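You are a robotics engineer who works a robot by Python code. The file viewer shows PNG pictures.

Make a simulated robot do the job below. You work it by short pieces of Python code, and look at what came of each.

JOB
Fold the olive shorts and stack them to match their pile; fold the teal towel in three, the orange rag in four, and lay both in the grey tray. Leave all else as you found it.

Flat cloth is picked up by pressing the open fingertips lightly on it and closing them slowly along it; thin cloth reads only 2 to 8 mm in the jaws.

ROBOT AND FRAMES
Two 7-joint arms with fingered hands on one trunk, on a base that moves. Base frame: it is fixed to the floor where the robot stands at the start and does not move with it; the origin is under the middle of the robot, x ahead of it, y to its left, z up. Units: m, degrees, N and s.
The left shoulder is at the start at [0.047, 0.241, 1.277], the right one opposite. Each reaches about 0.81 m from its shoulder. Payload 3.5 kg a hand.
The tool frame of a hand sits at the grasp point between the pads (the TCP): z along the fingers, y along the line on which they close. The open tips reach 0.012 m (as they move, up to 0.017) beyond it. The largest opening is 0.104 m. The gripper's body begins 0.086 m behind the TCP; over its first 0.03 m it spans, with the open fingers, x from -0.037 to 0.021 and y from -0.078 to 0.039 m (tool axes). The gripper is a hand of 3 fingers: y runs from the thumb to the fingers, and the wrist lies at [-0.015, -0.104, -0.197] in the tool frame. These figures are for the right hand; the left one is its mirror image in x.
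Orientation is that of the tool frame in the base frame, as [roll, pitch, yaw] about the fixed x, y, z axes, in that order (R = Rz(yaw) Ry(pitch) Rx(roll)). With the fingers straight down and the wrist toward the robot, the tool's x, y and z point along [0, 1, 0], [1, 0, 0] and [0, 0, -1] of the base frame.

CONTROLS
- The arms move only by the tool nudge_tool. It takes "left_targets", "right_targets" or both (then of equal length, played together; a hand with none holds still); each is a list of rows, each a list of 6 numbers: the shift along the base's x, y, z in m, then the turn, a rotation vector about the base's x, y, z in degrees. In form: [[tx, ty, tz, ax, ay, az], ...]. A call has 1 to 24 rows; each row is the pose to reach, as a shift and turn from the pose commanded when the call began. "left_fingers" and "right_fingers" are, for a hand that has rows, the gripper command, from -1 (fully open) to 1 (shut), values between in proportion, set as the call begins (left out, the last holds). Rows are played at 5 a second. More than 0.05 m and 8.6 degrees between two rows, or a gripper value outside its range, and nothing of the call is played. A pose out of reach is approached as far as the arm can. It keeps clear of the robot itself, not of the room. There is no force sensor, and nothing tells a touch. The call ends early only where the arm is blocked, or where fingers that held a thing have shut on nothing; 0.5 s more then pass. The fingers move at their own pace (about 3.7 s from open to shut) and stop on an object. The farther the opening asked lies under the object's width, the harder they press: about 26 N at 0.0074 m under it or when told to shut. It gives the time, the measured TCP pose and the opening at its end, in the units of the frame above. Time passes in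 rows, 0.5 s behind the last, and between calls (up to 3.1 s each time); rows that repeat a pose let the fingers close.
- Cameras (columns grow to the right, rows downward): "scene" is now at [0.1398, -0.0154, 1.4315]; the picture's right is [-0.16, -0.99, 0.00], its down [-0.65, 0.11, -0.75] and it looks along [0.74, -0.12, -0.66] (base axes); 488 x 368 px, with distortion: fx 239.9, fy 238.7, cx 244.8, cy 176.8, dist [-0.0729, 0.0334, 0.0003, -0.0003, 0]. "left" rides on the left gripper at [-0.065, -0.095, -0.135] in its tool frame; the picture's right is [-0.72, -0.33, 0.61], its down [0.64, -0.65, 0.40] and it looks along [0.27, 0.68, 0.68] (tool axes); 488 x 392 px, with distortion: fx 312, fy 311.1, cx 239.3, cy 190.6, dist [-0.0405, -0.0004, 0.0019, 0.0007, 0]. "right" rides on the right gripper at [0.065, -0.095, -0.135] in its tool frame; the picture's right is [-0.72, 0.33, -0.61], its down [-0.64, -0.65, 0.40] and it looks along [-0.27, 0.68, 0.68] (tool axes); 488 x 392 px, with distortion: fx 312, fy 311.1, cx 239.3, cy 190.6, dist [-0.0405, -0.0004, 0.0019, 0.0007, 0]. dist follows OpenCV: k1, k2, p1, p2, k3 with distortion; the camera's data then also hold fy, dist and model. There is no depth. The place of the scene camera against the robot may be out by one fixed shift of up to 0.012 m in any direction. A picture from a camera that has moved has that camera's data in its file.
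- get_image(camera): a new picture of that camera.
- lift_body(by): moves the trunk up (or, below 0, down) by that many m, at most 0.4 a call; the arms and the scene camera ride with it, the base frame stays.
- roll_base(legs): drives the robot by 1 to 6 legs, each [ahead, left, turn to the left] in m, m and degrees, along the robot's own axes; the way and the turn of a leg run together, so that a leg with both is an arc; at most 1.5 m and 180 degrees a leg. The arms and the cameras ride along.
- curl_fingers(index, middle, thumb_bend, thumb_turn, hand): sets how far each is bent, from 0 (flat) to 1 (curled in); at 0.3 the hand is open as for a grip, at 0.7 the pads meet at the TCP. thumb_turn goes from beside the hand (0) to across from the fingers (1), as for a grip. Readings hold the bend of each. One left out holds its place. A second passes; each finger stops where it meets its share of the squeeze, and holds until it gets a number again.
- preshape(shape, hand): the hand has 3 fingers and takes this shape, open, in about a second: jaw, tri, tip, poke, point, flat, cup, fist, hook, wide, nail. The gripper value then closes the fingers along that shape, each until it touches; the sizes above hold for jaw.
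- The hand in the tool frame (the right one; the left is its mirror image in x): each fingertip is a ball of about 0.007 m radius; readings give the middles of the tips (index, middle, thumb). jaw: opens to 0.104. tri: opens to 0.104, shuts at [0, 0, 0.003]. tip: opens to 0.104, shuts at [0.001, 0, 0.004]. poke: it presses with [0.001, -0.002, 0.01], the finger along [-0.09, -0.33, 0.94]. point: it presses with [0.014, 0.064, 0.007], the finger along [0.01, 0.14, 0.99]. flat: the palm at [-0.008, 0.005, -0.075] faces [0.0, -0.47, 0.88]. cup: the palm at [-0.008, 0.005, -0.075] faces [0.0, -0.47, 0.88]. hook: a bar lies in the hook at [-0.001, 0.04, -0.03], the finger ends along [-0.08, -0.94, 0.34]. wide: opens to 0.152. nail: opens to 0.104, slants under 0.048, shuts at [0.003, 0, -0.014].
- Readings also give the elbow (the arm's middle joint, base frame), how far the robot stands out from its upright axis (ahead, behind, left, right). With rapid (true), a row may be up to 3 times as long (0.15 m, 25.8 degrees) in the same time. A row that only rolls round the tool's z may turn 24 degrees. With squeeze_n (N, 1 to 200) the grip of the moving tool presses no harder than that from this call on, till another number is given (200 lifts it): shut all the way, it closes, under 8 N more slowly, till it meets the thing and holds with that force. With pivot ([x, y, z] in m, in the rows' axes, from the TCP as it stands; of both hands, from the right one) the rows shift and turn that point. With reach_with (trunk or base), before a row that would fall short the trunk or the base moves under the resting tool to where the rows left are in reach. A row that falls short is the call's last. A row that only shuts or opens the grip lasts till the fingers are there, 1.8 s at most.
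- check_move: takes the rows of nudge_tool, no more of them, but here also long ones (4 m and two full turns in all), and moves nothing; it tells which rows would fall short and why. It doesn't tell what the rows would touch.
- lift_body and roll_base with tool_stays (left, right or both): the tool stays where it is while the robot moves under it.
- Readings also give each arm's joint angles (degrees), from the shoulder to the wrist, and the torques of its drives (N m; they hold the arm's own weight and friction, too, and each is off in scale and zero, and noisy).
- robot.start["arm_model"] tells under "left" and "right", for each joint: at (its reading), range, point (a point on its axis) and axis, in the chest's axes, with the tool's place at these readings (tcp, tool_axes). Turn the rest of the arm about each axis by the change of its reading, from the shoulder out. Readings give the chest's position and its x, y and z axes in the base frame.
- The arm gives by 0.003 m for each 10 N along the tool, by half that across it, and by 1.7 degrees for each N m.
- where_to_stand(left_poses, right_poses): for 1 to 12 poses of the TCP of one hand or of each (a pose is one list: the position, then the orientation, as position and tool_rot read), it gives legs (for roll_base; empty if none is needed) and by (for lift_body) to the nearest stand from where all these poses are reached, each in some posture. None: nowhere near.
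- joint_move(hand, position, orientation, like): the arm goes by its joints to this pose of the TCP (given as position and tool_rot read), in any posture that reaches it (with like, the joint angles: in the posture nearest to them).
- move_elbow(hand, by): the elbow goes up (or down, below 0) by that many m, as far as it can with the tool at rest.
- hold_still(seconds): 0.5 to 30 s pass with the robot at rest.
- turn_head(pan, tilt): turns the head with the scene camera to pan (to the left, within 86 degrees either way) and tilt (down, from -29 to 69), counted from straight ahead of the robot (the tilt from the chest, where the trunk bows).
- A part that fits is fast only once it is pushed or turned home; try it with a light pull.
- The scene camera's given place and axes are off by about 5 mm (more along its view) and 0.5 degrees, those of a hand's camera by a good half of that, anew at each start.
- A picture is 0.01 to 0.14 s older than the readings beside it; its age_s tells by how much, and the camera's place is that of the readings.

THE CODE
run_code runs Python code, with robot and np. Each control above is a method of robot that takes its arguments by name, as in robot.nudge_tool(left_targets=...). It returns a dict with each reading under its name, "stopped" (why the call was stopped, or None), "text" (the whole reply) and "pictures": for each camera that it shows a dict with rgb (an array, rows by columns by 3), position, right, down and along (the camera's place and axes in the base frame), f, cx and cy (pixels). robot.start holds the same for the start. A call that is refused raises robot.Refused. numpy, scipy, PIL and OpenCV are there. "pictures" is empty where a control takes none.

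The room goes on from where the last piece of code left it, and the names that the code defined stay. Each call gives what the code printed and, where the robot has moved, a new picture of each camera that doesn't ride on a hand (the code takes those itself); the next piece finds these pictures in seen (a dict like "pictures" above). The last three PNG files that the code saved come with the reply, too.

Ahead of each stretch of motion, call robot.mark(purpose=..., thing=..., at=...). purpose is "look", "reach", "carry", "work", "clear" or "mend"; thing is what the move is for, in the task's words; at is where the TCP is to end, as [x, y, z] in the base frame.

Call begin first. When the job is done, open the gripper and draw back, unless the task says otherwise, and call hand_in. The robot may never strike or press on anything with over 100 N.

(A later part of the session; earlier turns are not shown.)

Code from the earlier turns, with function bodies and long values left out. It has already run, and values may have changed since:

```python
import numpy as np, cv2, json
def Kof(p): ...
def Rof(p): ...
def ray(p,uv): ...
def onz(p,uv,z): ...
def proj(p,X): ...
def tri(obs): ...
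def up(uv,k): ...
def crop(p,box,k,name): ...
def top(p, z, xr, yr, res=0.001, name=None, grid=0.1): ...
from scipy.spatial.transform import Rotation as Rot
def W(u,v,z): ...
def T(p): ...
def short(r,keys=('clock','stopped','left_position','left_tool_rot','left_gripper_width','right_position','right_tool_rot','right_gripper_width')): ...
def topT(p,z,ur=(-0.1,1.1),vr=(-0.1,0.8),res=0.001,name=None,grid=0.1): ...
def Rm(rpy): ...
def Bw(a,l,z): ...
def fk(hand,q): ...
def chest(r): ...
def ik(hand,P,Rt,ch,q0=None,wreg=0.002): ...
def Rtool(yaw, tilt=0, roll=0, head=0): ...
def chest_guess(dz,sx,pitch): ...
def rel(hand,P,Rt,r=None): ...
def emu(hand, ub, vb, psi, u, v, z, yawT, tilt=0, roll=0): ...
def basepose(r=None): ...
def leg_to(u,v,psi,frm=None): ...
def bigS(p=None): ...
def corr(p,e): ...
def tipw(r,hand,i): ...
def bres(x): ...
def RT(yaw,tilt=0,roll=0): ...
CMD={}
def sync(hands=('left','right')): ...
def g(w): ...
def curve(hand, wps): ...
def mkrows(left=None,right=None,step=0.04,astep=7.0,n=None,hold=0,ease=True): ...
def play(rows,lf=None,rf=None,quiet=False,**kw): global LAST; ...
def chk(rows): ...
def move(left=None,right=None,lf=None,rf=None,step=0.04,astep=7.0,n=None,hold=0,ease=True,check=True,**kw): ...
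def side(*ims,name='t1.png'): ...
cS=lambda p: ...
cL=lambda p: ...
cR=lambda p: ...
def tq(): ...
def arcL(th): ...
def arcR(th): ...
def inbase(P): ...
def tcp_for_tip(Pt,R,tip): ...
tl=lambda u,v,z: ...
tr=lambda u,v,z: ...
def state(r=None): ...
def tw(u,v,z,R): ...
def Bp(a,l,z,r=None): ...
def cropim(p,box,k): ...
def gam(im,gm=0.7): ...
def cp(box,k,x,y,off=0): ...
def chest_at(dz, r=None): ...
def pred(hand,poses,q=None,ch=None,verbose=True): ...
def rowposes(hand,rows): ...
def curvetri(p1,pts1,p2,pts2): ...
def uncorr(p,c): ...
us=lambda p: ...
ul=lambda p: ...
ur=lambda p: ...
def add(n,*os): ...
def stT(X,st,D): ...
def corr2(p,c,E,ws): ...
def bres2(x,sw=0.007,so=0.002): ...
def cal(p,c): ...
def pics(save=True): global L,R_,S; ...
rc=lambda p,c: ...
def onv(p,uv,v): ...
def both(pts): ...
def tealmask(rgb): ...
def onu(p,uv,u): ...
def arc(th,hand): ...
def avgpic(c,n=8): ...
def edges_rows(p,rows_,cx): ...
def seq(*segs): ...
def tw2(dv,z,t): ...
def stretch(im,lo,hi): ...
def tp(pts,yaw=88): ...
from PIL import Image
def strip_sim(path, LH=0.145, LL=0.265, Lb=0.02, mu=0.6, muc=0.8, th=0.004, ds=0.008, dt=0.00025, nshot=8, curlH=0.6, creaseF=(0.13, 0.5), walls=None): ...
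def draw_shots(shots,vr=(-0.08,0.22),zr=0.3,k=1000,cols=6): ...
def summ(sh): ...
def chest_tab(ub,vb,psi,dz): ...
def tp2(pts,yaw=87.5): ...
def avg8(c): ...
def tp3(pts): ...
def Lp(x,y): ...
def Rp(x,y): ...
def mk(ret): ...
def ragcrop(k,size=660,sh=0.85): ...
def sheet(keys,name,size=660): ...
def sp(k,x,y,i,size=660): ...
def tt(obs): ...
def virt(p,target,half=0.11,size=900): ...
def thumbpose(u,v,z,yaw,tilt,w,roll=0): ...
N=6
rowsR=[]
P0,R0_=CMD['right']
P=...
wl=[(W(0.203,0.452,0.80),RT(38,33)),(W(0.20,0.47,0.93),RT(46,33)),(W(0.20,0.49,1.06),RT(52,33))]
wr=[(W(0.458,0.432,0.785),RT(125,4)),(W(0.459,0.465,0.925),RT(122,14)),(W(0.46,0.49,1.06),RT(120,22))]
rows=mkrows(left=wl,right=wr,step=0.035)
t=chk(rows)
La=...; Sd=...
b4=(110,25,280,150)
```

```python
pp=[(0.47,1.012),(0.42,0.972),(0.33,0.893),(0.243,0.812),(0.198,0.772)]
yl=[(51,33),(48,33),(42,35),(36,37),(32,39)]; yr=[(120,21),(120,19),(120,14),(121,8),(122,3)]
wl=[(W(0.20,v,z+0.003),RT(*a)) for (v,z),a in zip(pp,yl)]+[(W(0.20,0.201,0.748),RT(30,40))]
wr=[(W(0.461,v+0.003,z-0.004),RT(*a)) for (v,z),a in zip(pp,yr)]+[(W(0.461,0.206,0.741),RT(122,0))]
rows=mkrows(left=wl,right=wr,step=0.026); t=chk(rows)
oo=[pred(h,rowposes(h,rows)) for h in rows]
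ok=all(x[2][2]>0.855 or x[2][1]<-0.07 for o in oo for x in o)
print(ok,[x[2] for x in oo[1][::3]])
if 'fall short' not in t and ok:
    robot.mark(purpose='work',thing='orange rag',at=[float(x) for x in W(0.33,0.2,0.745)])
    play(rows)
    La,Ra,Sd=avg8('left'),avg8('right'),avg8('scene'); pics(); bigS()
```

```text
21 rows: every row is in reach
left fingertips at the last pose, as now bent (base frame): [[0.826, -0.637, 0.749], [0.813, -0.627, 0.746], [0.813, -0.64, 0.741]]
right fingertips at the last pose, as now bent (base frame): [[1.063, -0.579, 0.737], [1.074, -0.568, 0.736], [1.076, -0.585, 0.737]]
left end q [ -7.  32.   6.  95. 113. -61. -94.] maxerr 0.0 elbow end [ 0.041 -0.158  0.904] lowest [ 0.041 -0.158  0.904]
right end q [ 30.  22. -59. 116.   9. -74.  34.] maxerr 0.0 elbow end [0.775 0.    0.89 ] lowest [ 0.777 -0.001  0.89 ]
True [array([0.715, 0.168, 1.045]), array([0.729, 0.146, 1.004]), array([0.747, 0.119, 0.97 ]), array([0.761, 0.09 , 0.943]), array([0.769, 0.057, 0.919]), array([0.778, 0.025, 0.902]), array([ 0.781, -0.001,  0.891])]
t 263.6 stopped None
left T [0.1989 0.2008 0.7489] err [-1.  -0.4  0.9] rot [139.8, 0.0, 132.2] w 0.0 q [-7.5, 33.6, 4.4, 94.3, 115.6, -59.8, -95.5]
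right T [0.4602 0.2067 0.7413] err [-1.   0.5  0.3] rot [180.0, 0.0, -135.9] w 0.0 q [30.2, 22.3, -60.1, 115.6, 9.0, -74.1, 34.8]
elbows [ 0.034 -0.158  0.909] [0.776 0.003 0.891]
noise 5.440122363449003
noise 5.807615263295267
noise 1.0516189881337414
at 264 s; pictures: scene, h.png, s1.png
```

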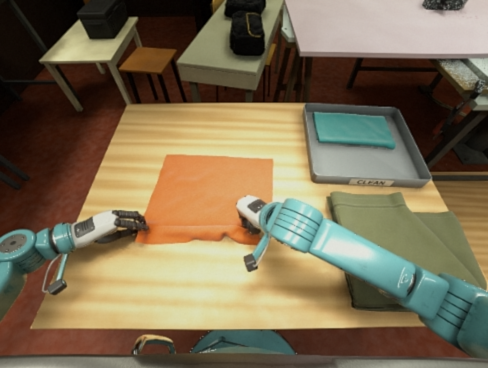

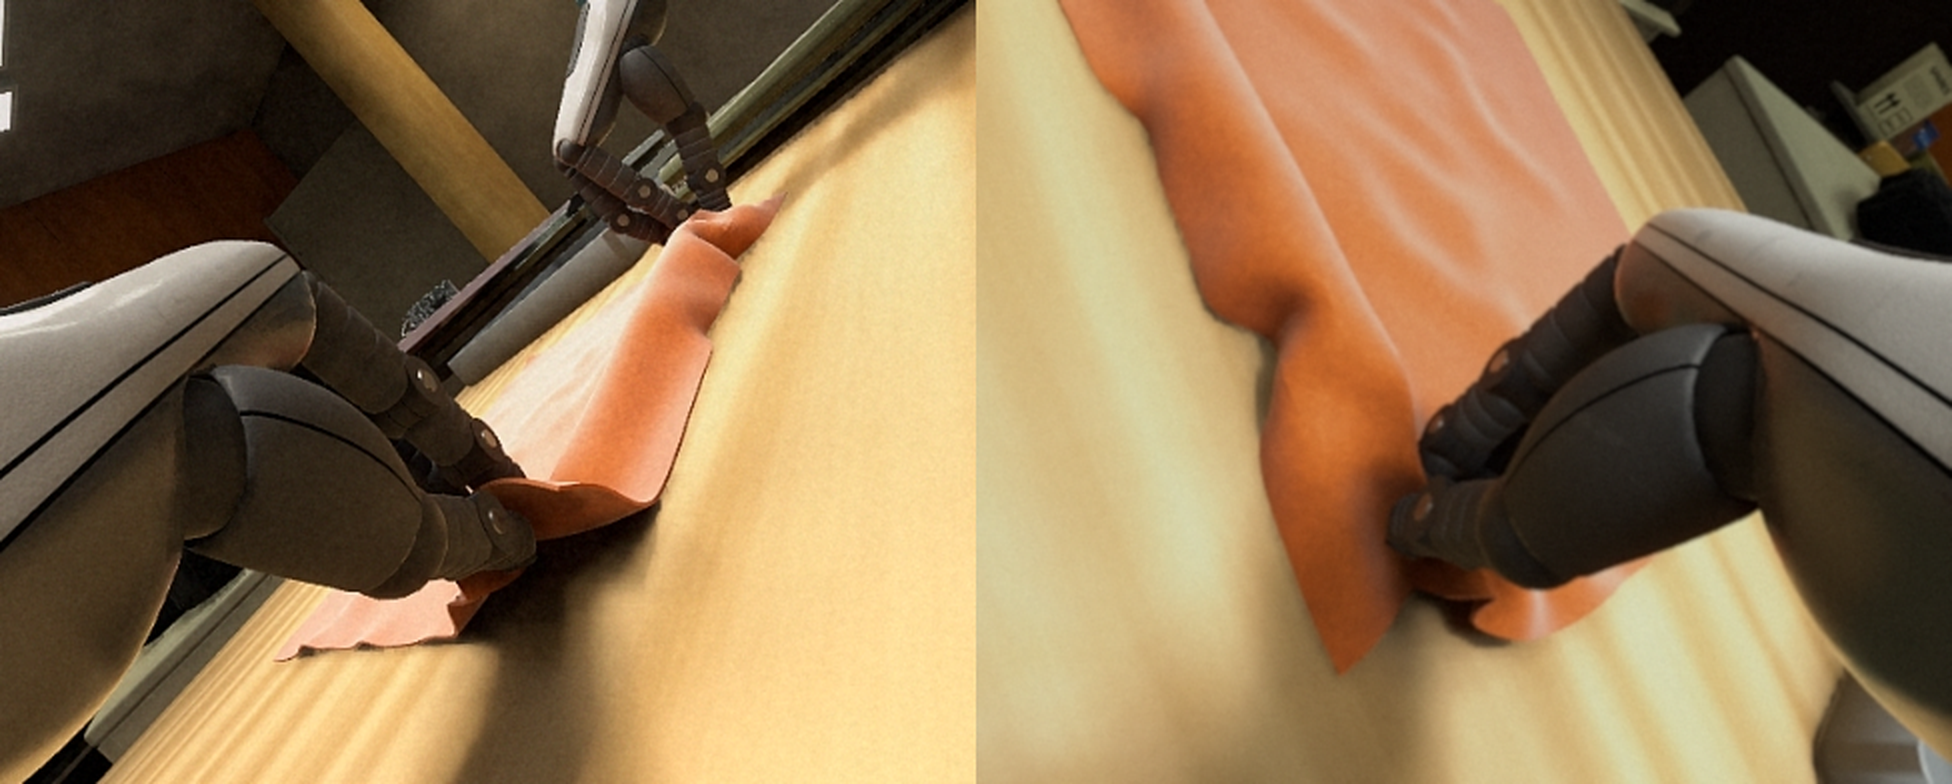

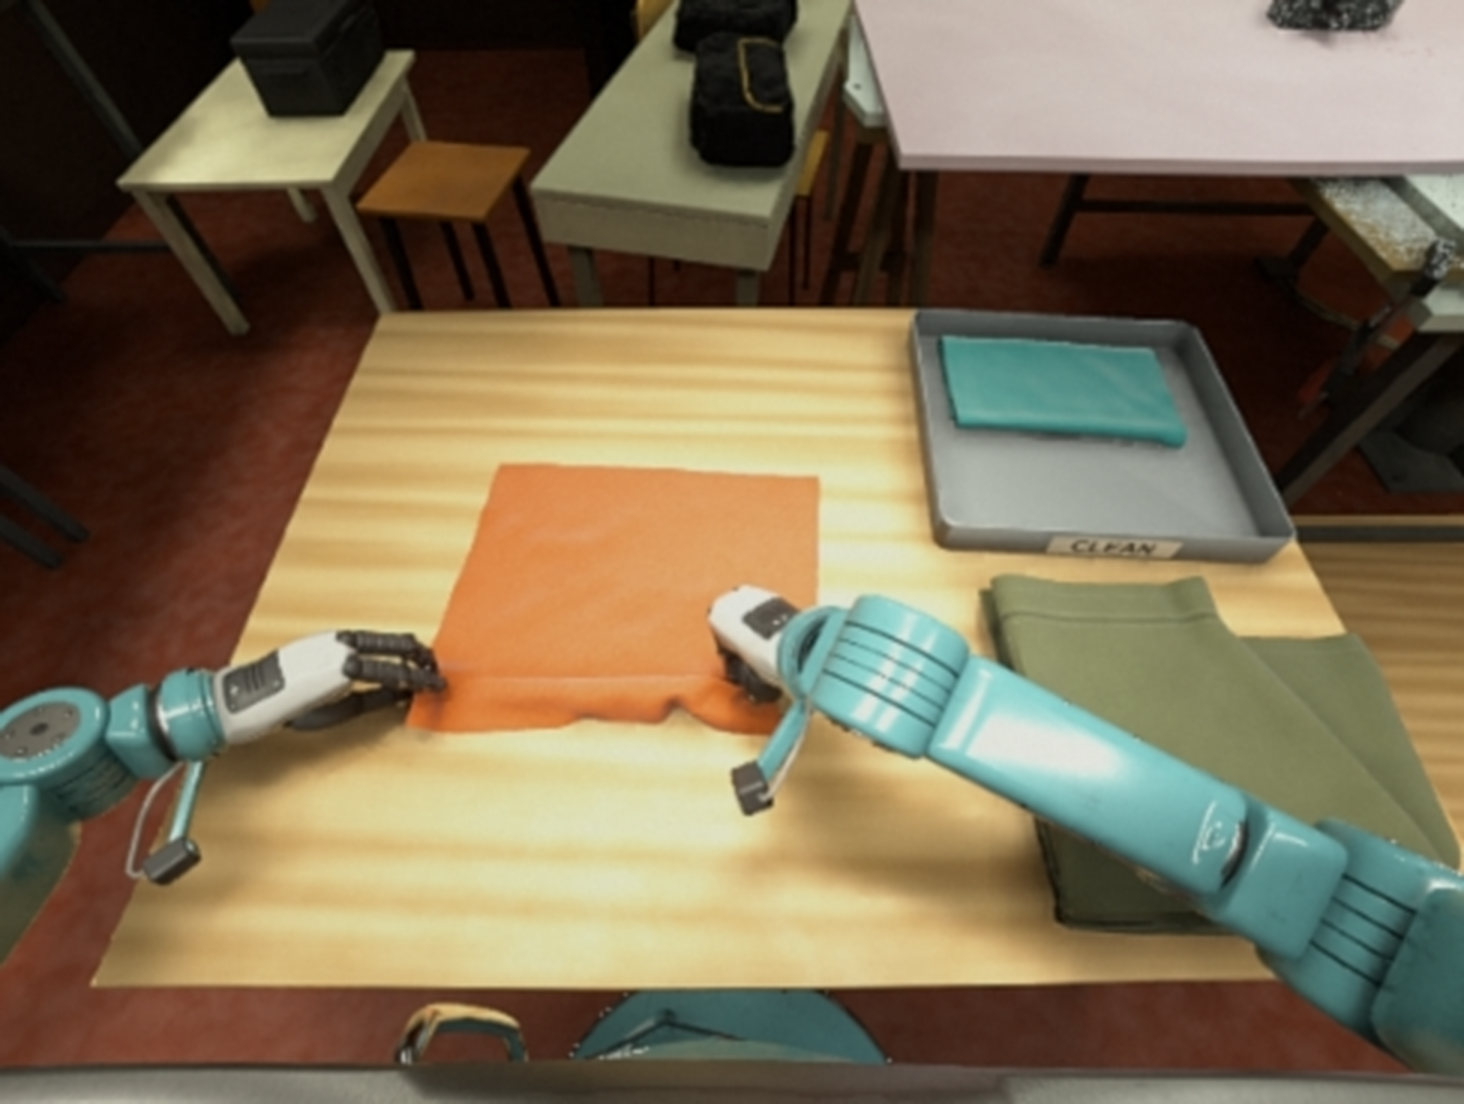

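```python
for p in [(499,465),(820,477),(818,600),(440,635),(410,726),(540,729),(760,735)]: print(p,T(onz(Sd,up(p,3),0.724)).round(4))
PR,RR=CMD['right']; PL,RL=CMD['left']; yR=RR[:,1]; back=-(RL[:,1]*[1,1,0]); back/=np.linalg.norm(back)
dzv=np.array([0,0,1.])
rows=seq(dict(left=[(PL+0.002*dzv,RL)],right=[(PR-0.0075*dzv,RR)],n=1,ease=False),
         dict(left=[(PL+0.003*dzv+0.012*back,RL)],right=[(PR-0.0078*dzv-0.024*yR,RR)],n=7,ease=False),
         dict(left=[(PL+0.006*dzv+0.03*back,RL)],right=[(PR-0.0078*dzv-0.028*yR,RR)],n=2,ease=False),
         dict(left=[(PL+0.03*dzv+0.05*back,RT(34,36))],right=[(PR+0.03*dzv-0.028*yR,RT(120,0))],n=3))
t=chk(rows)
robot.mark(purpose='clear',thing='orange rag',at=[float(x) for x in PR+0.03*dzv-0.028*yR])
play(rows,lf=g(0.04),rf=g(0.048))
La,Ra,Sd=avg8('left'),avg8('right'),avg8('scene'); pics(); bigS()
```

```text
(499, 465) [0.2025 0.4514 0.724 ]
(820, 477) [0.5335 0.4366 0.724 ]
(818, 600) [0.5227 0.2927 0.724 ]
(440, 635) [0.1877 0.2549 0.724 ]
(410, 726) [0.182  0.1714 0.724 ]
(540, 729) [0.29   0.1706 0.724 ]
(760, 735) [0.4685 0.1672 0.724 ]
13 rows: every row is in reach
left fingertips at the last pose, as now bent (base frame): [[0.789, -0.67, 0.778], [0.775, -0.661, 0.776], [0.775, -0.675, 0.77]]
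right fingertips at the last pose, as now bent (base frame): [[1.083, -0.599, 0.767], [1.094, -0.588, 0.766], [1.095, -0.606, 0.767]]
t 266.7 stopped None
left T [0.1554 0.1759 0.7785] err [-1.3 -0.3  0.5] rot [144.1, 0.2, 136.2] w 0.0389 q [-18.5, 39.7, 13.2, 103.8, 117.1, -56.0, -89.4]
right T [0.4747 0.1821 0.7714] err [-1.1 -0.4  0.4] rot [180.0, 0.0, -137.5] w 0.0468 q [28.0, 24.6, -58.7, 125.5, 7.9, -81.5, 36.7]
elbows [ 0.006 -0.195  0.943] [ 0.787 -0.009  0.892]
noise 5.709677870553291
noise 1.9968738443549001
noise 1.0484275138867833
at 267 s; pictures: scene, h.png, s1.png
```

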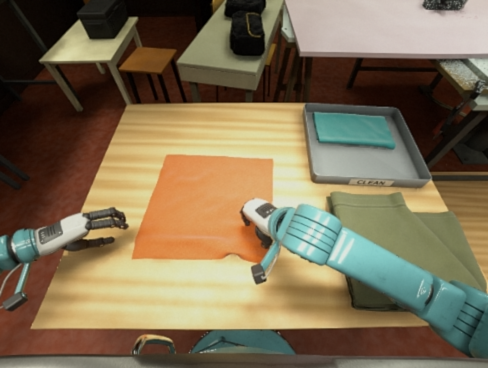

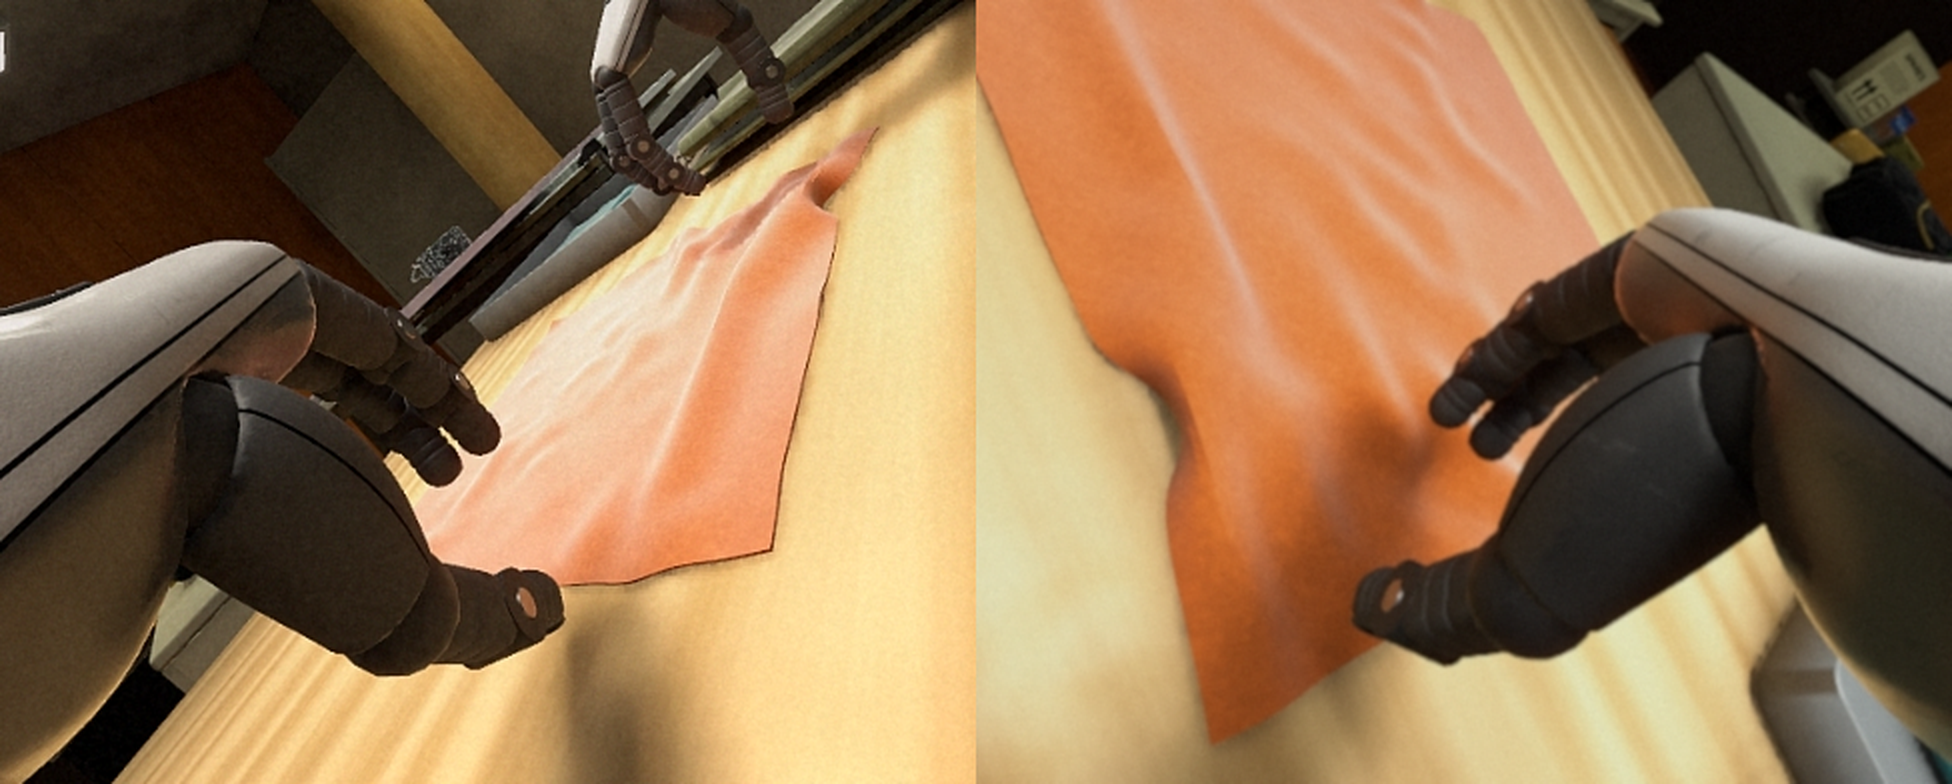

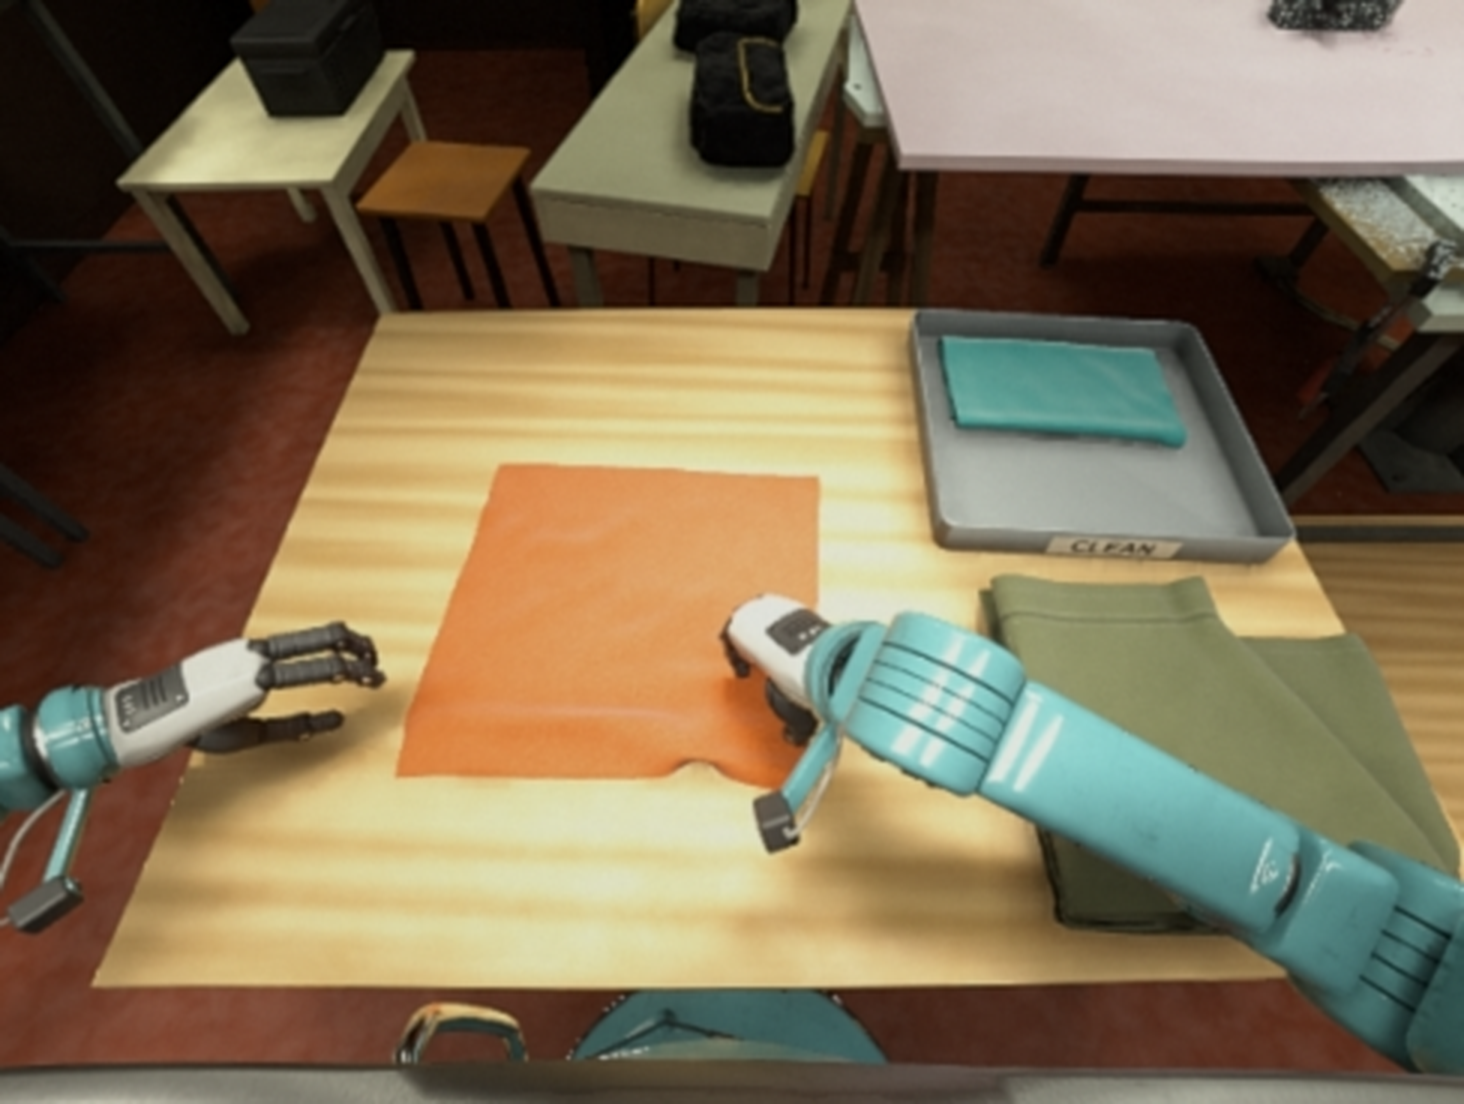

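```python
topT(Sd,0.724,(0.12,0.60),(0.08,0.50),0.0005,'c.png',0.05)
print('NL',T(onz(Sd,up((398,776),3),0.724)).round(4),T(onz(La,up((773,551),2),0.7225)).round(4),tt([(Sd,up((398,776),3)),(La,up((773,551),2))]))
print('NR',T(onz(Ra,up((1213-976,746),2),0.724)).round(4),tt([(Ra,up((1213-976,746),2)),(La,up((878,128),2))]))
print('R edge',T(onz(Ra,up((1375-976,650),2),0.723)).round(4))
for p in [(1095,345),(1168,510),(1000,130)]: print(T(onz(Ra,up((p[0]-976,p[1]),2),0.723)).round(4))
```

```text
NL [0.1826 0.1303 0.724 ] [0.1796 0.1296 0.7225] (array([0.1812, 0.1311, 0.721 ]), [0.0001, 0.0001])
NR [0.5048 0.1181 0.724 ] (array([0.5051, 0.1204, 0.7218]), [0.0016, 0.0016])
R edge [0.5101 0.1717 0.723 ]
[0.3917 0.1328 0.723 ]
[0.4446 0.1327 0.723 ]
[0.3154 0.1319 0.723 ]
at 267 s; pictures: c.png
```

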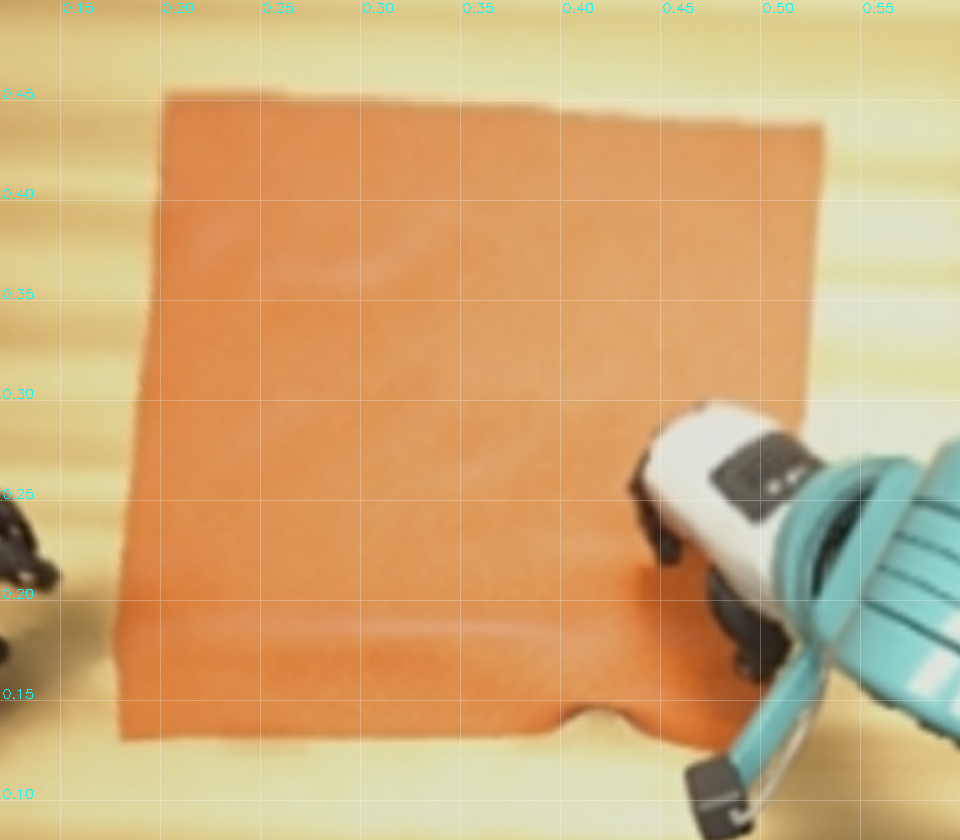

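```python
pL,pR=(0.2265,0.2885),(0.4855,0.278); yw=87.6
wl=[(W(0.195,0.235,0.785),RT(62,16)),(W(*pL,0.758),RT(yw,0)),(W(*pL,0.7312),RT(yw,0))]
wr=[(W(0.482,0.235,0.778),RT(103,0)),(W(*pR,0.758),RT(yw,0)),(W(*pR,0.7312),RT(yw,0))]
sync()
rows=seq(dict(left=wl[:2],right=wr[:2],step=0.035),dict(left=wl[2:],right=wr[2:],n=3)); t=chk(rows)
oo=[pred(h,rowposes(h,rows)) for h in rows]
if 'fall short' not in t:
    robot.mark(purpose='reach',thing='orange rag',at=[float(x) for x in W(0.356,0.283,0.731)])
    play(rows,lf=g(0.042),rf=g(0.042)); tq()
    La,Ra=avg8('left'),avg8('right'); pics()
```

```text
15 rows: every row is in reach
left fingertips at the last pose, as now bent (base frame): [[0.826, -0.519, 0.728], [0.809, -0.522, 0.728], [0.829, -0.574, 0.729]]
right fingertips at the last pose, as now bent (base frame): [[1.069, -0.472, 0.727], [1.085, -0.468, 0.727], [1.085, -0.534, 0.728]]
left end q [ 10.   9.  -7. 112.   4. -74.   8.] maxerr 0.0 elbow end [ 0.162 -0.082  0.858] lowest [ 0.161 -0.08   0.858]
right end q [ 30.  11. -53. 102.  -7. -85.  56.] maxerr 0.0 elbow end [0.719 0.011 0.882] lowest [0.719 0.011 0.882]
t 270.1 stopped None
left T [0.2267 0.2889 0.7337] err [0.1 0.5 2.5] rot [179.6, -0.2, -170.2] w 0.0403 q [11.2, 15.8, -13.3, 112.0, 6.1, -73.1, 16.2]
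right T [0.4854 0.2782 0.7324] err [-0.2  0.2  1.2] rot [179.8, 0.0, -170.2] w 0.0418 q [31.0, 11.5, -53.5, 102.0, -6.9, -84.8, 56.8]
elbows [ 0.127 -0.076  0.865] [0.722 0.014 0.883]
left [[-0.006, 0.0277, 0.0039], [0.0108, 0.0276, 0.0038], [0.0004, -0.0287, 0.0028]] [0.54, 0.54, 0.55, 1.0] [3.97, 1.56, 1.06, 3.37, -0.04, 0.11, 0.01]
right [[0.0064, 0.028, 0.0035], [-0.0121, 0.0277, 0.0042], [0.0001, -0.0287, 0.0026]] [0.54, 0.54, 0.54, 1.0] [6.07, -1.85, 3.1, 4.12, -0.13, 0.16, 0.01]
noise 5.901402085472968
noise 2.561391310251636
at 270 s; pictures: scene, h.png
```

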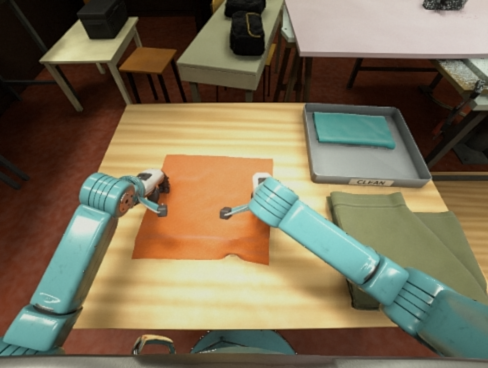

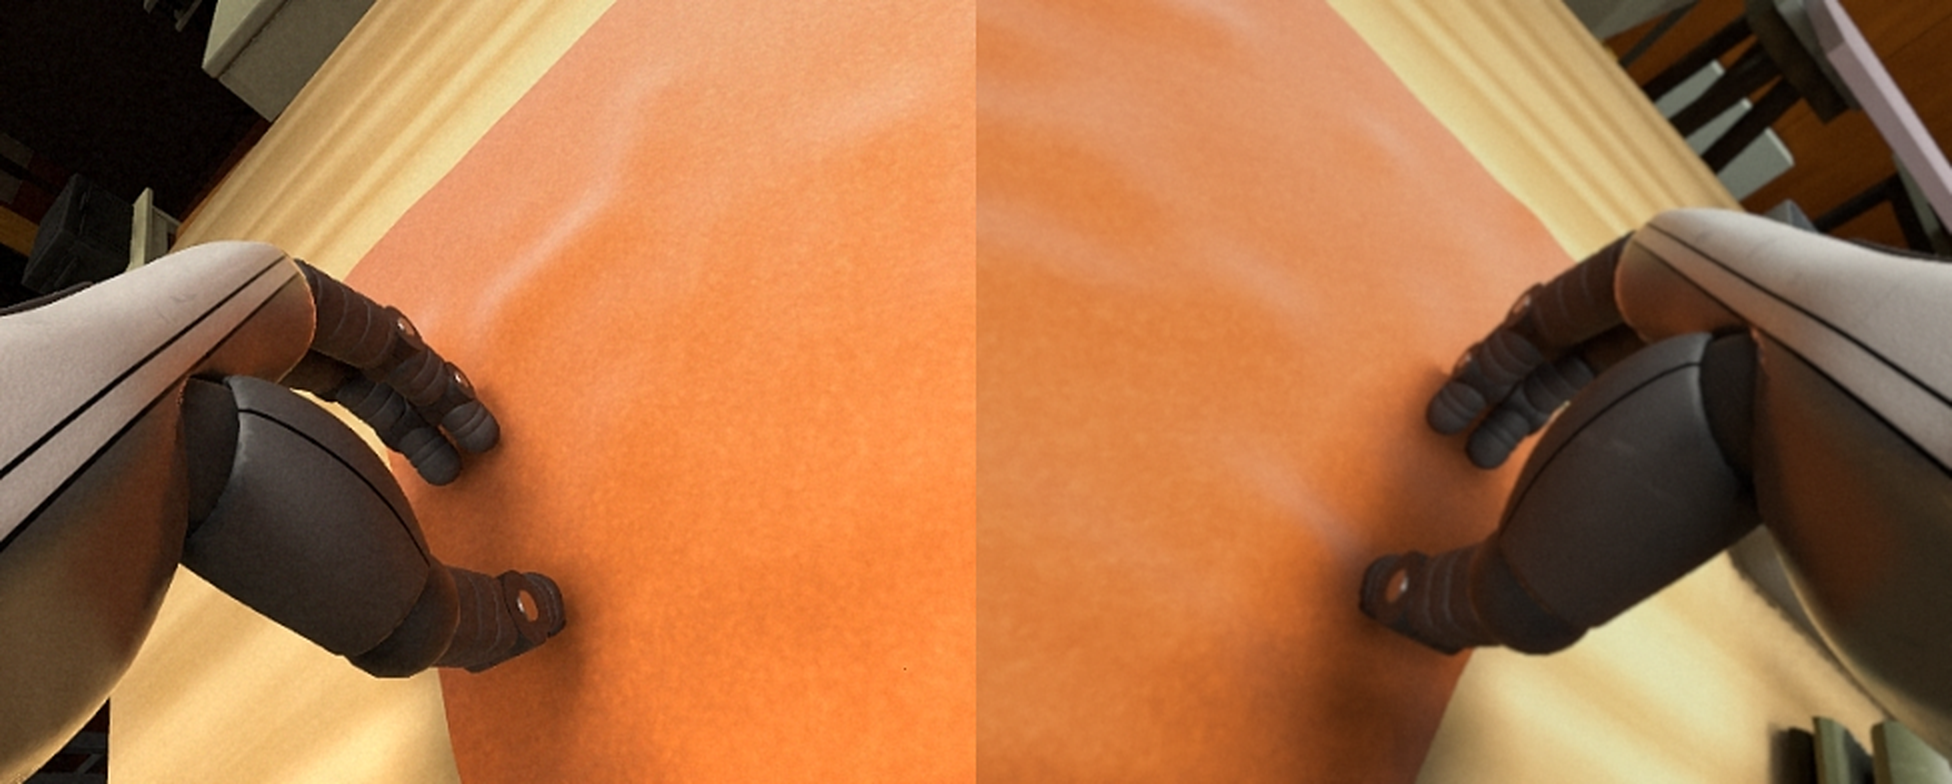

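```python
PL,RL=CMD['left']; PR,RR=CMD['right']
move(left=[(PL,RL)],right=[(PR-0.0013*dzv,RR)],n=1,hold=8,lf=1.0,rf=1.0); tq()
Sd=avg8('scene'); pics(); topT(Sd,0.724,(0.12,0.60),(0.08,0.50),0.0005,'c.png',0.05)
```

```text
t 272.4 stopped None
left T [0.2275 0.2883 0.7339] err [1.  0.1 2.7] rot [179.8, 0.0, -170.3] w 0.0 q [11.3, 15.7, -13.3, 112.0, 6.3, -73.4, 16.2]
right T [0.4847 0.278  0.7329] err [-0.8 -0.1  3. ] rot [179.9, -0.2, -170.2] w 0.0 q [31.0, 11.4, -53.5, 102.1, -6.7, -84.7, 56.8]
elbows [ 0.127 -0.076  0.865] [0.721 0.014 0.883]
left [[-0.0072, 0.0019, 0.0035], [0.01, 0.0017, 0.004], [-0.0001, -0.007, 0.0042]] [0.7, 0.71, 0.7, 1.0] [4.66, 1.77, 1.5, 3.09, -0.44, -0.09, -0.08]
right [[0.0061, 0.0012, 0.0044], [-0.0112, 0.0008, 0.0029], [-0.0004, -0.0102, 0.004]] [0.7, 0.72, 0.7, 1.0] [4.84, -0.26, 2.75, 2.83, -0.29, -0.02, -0.01]
noise 1.6200532946897295
at 273 s; pictures: scene, h.png, c.png
```

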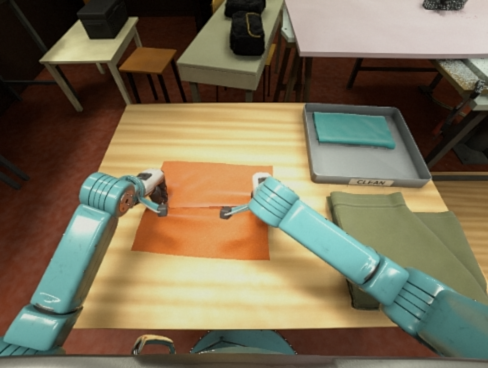

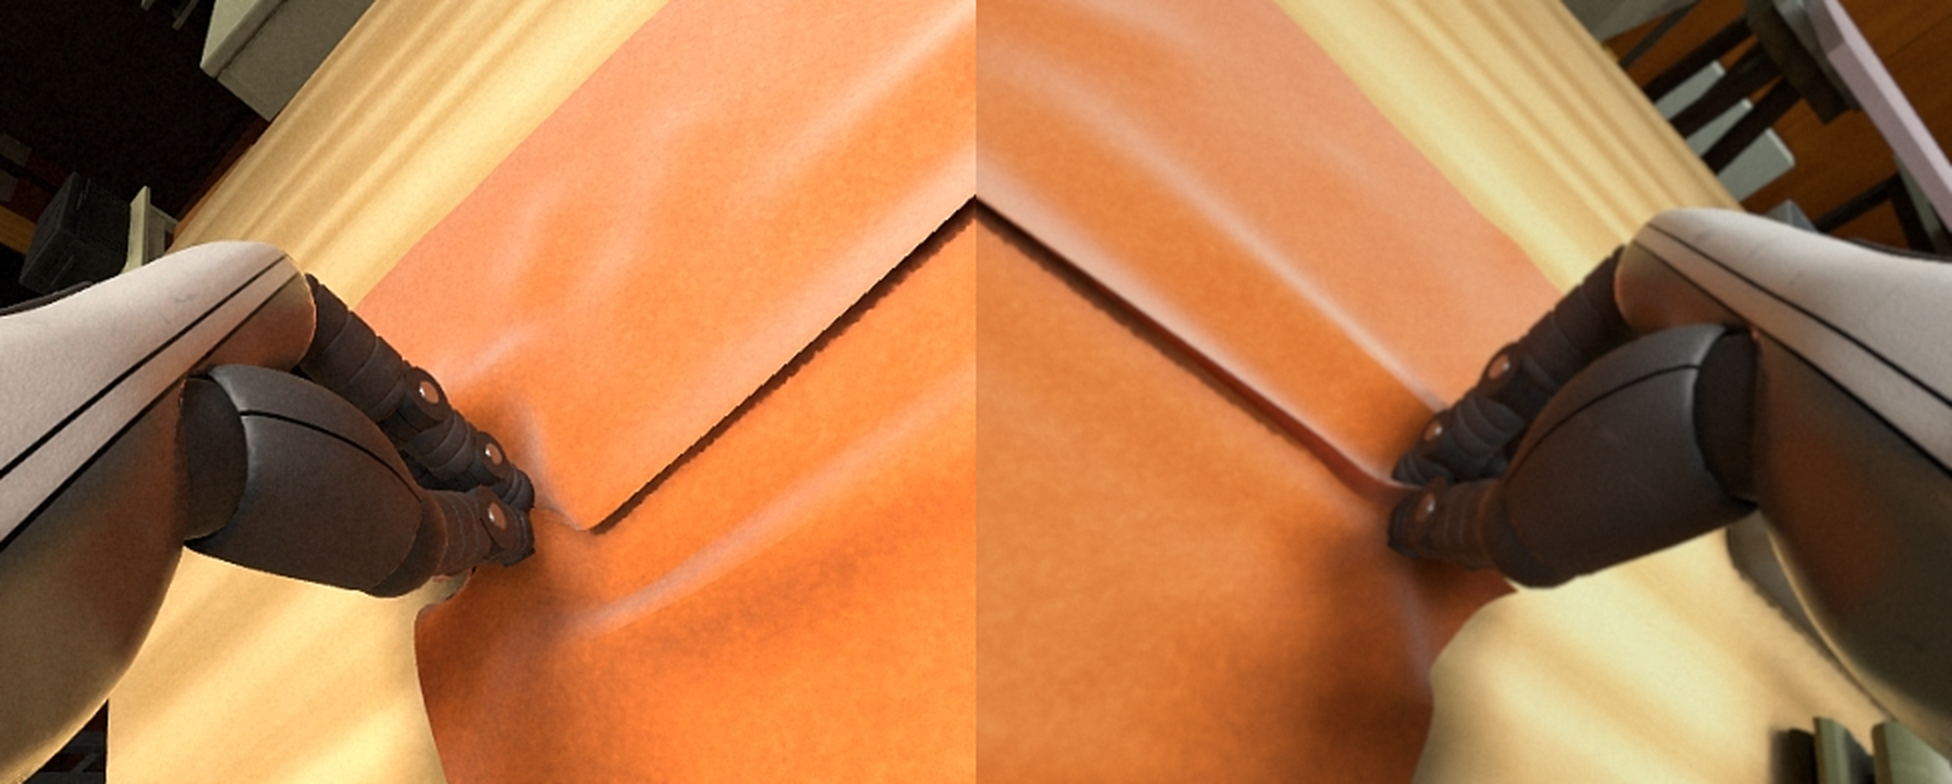

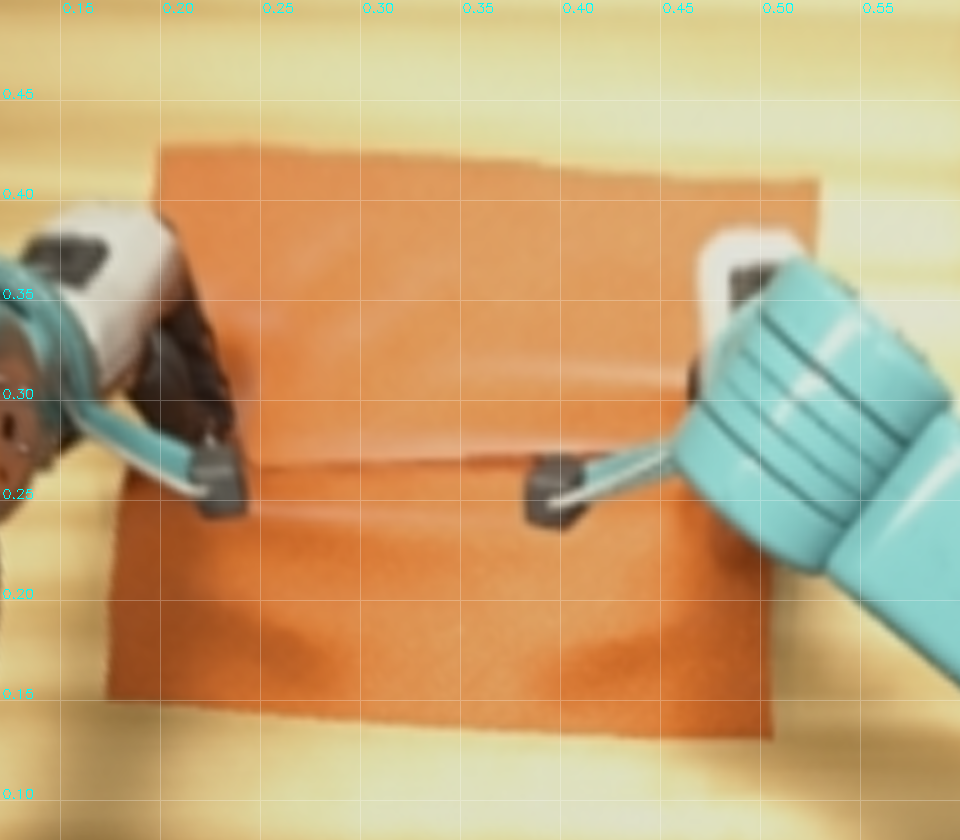

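```python
def tp4(pts):
    return dict(left=[(W(0.226,v+0.0052,z),RT(yw,t)) for v,z,t in pts],right=[(W(0.486,v-0.0052,z),RT(yw,t)) for v,z,t in pts])
robot.mark(purpose='work',thing='orange rag',at=[float(x) for x in W(0.356,0.35,0.905)])
r=move(**tp4([(0.284,0.77,0),(0.30,0.85,6),(0.35,0.908,14)]),step=0.022)
La,Ra,Sd=avg8('left'),avg8('right'),avg8('scene'); pics(); bigS()
```

```text
t 275.3 stopped None
left T [0.2264 0.3551 0.9082] err [ 0.4 -0.   0.2] rot [165.8, -0.2, -170.3] w 0.0 q [28.8, 15.6, -10.7, 122.9, 9.0, -87.7, 15.4]
right T [0.4859 0.345  0.9077] err [-0.2  0.2 -0.3] rot [165.9, 0.0, -170.4] w 0.0 q [46.1, 7.7, -48.3, 112.6, -7.3, -98.6, 49.2]
elbows [0.127 0.01  0.89 ] [0.703 0.083 0.925]
noise 7.430541256383105
noise 4.734374148009953
noise 1.3122491616758205
at 277 s; pictures: scene, h.png, s1.png
```

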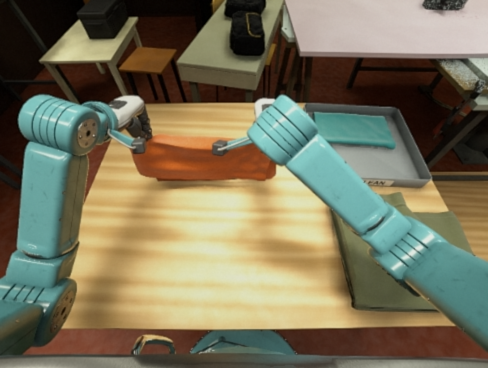

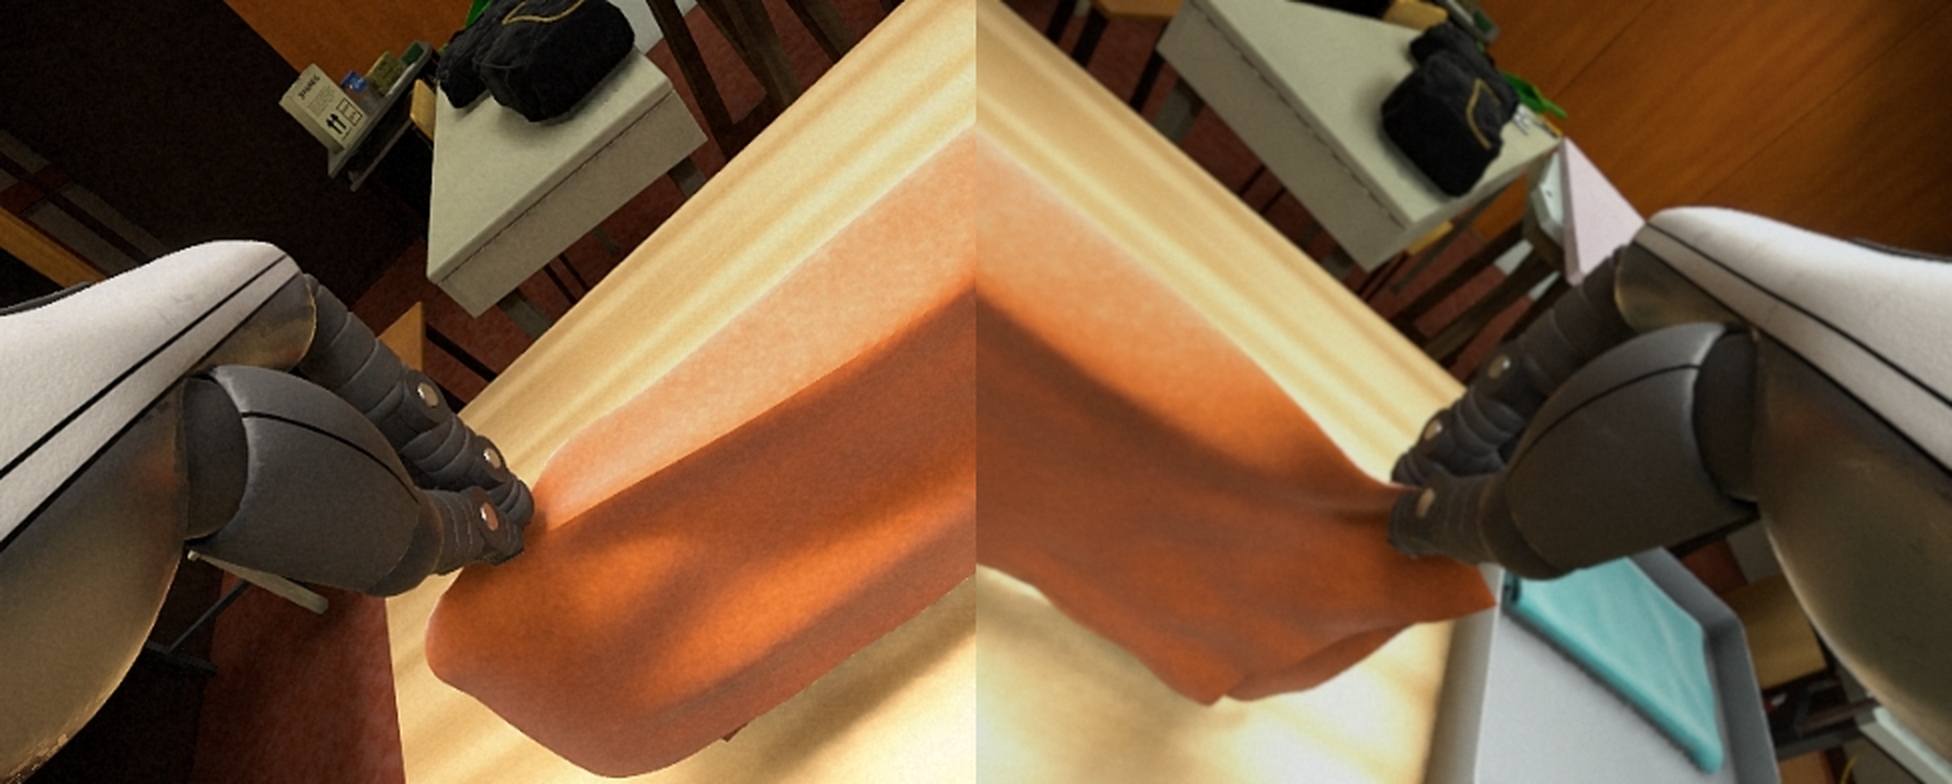

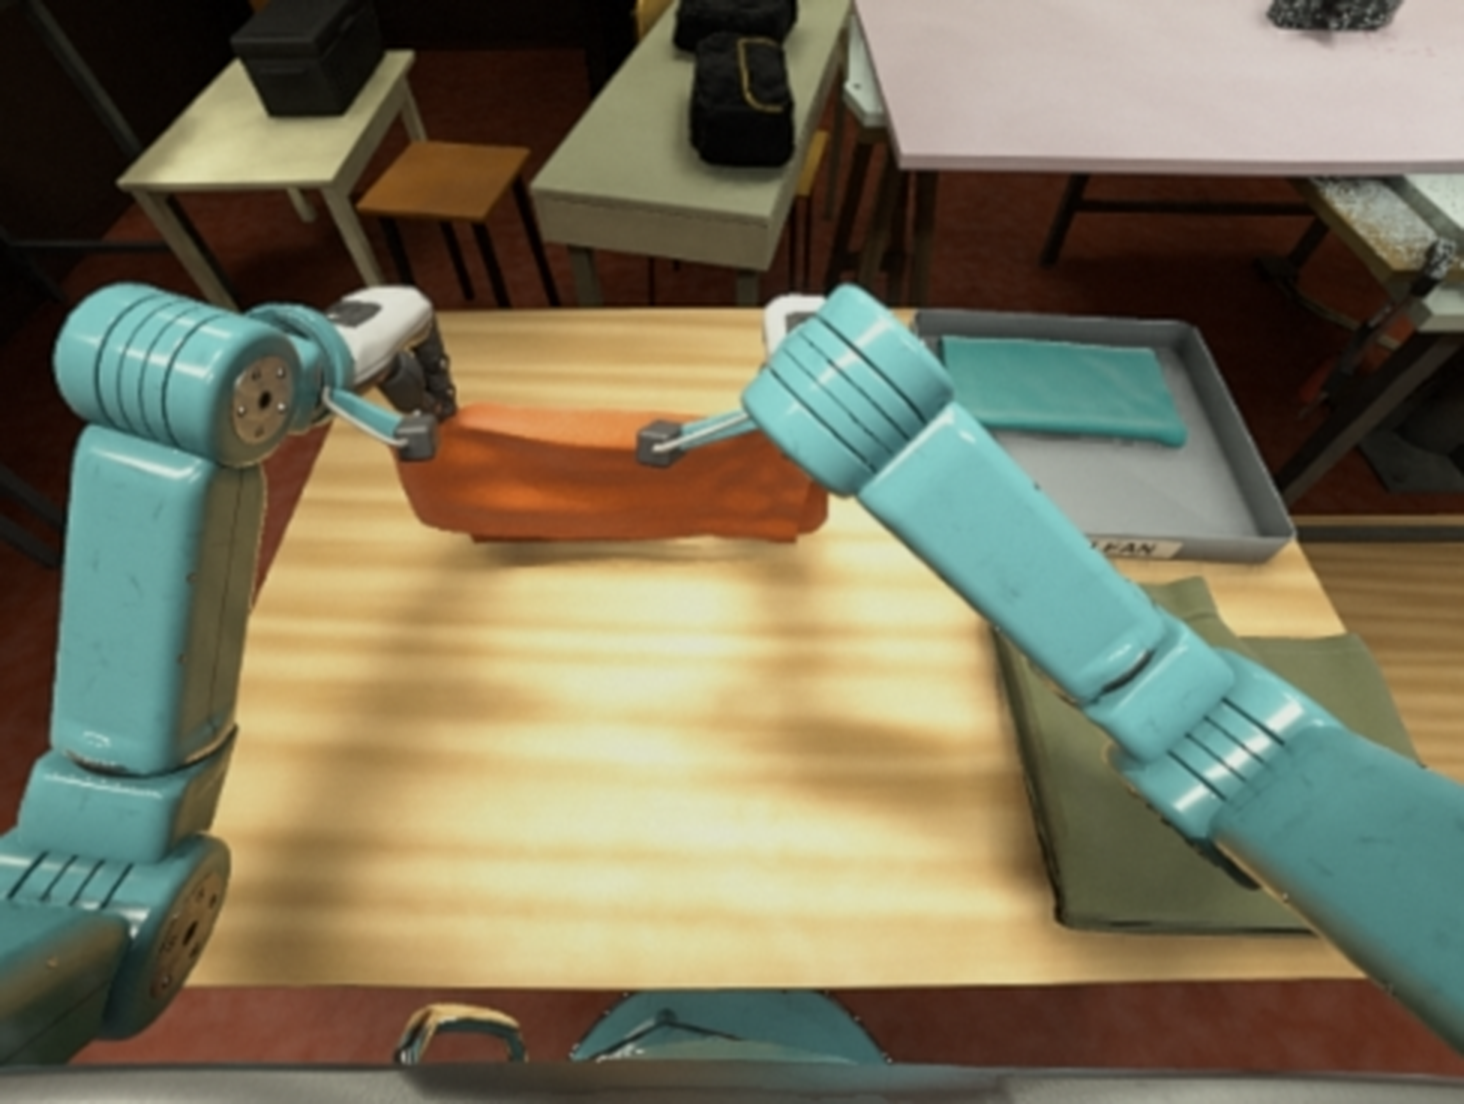

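```python
b5=(120,125,290,195); Image.fromarray(gam(cropim(Sd,b5,9),0.7)).save('c3.png')
pts=[(0.343,0.885,18),(0.312,0.856,22),(0.255,0.803,28),(0.212,0.765,33),(0.194,0.745,36)]
rows=mkrows(**tp4(pts),step=0.019); t=chk(rows)
oo=[pred(h,rowposes(h,rows)) for h in rows]
ok=all(x[2][2]>0.85 or x[2][1]<-0.07 for o in oo for x in o); print(ok)
if 'fall short' not in t and ok:
    robot.mark(purpose='work',thing='orange rag',at=[float(x) for x in W(0.356,0.194,0.745)])
    play(rows)
    La,Ra,Sd=avg8('left'),avg8('right'),avg8('scene'); pics(); topT(Sd,0.726,(0.12,0.60),(0.08,0.50),0.0005,'c.png',0.05)
```

```text
15 rows: every row is in reach
left fingertips at the last pose, as now bent (base frame): [[0.849, -0.633, 0.742], [0.834, -0.628, 0.744], [0.841, -0.636, 0.74]]
right fingertips at the last pose, as now bent (base frame): [[1.092, -0.587, 0.742], [1.108, -0.585, 0.741], [1.1, -0.593, 0.736]]
left end q [-28.   6.  -4. 122. -18. -12.  21.] maxerr 0.0 elbow end [ 0.172 -0.273  0.901] lowest [ 0.123 -0.098  0.864]
right end q [ 16.  21. -77. 110. -62. -81.  86.] maxerr 0.0 elbow end [ 0.764 -0.075  0.866] lowest [ 0.764 -0.075  0.866]
True
t 280.8 stopped None
left T [0.2259 0.1987 0.7459] err [-0.  -0.5  0.9] rot [143.9, -0.3, -170.4] w 0.0 q [-28.2, 6.6, -4.1, 122.3, -19.1, -11.7, 22.4]
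right T [0.4859 0.1889 0.7446] err [-0.1  0.1 -0.4] rot [144.1, -0.2, -170.3] w 0.0 q [16.3, 20.9, -77.9, 110.1, -61.8, -81.7, 86.6]
elbows [ 0.171 -0.273  0.901] [ 0.765 -0.072  0.866]
noise 9.633032661591919
noise 4.351583446885154
noise 1.0507754357499124
at 281 s; pictures: scene, c3.png, h.png, c.png
```

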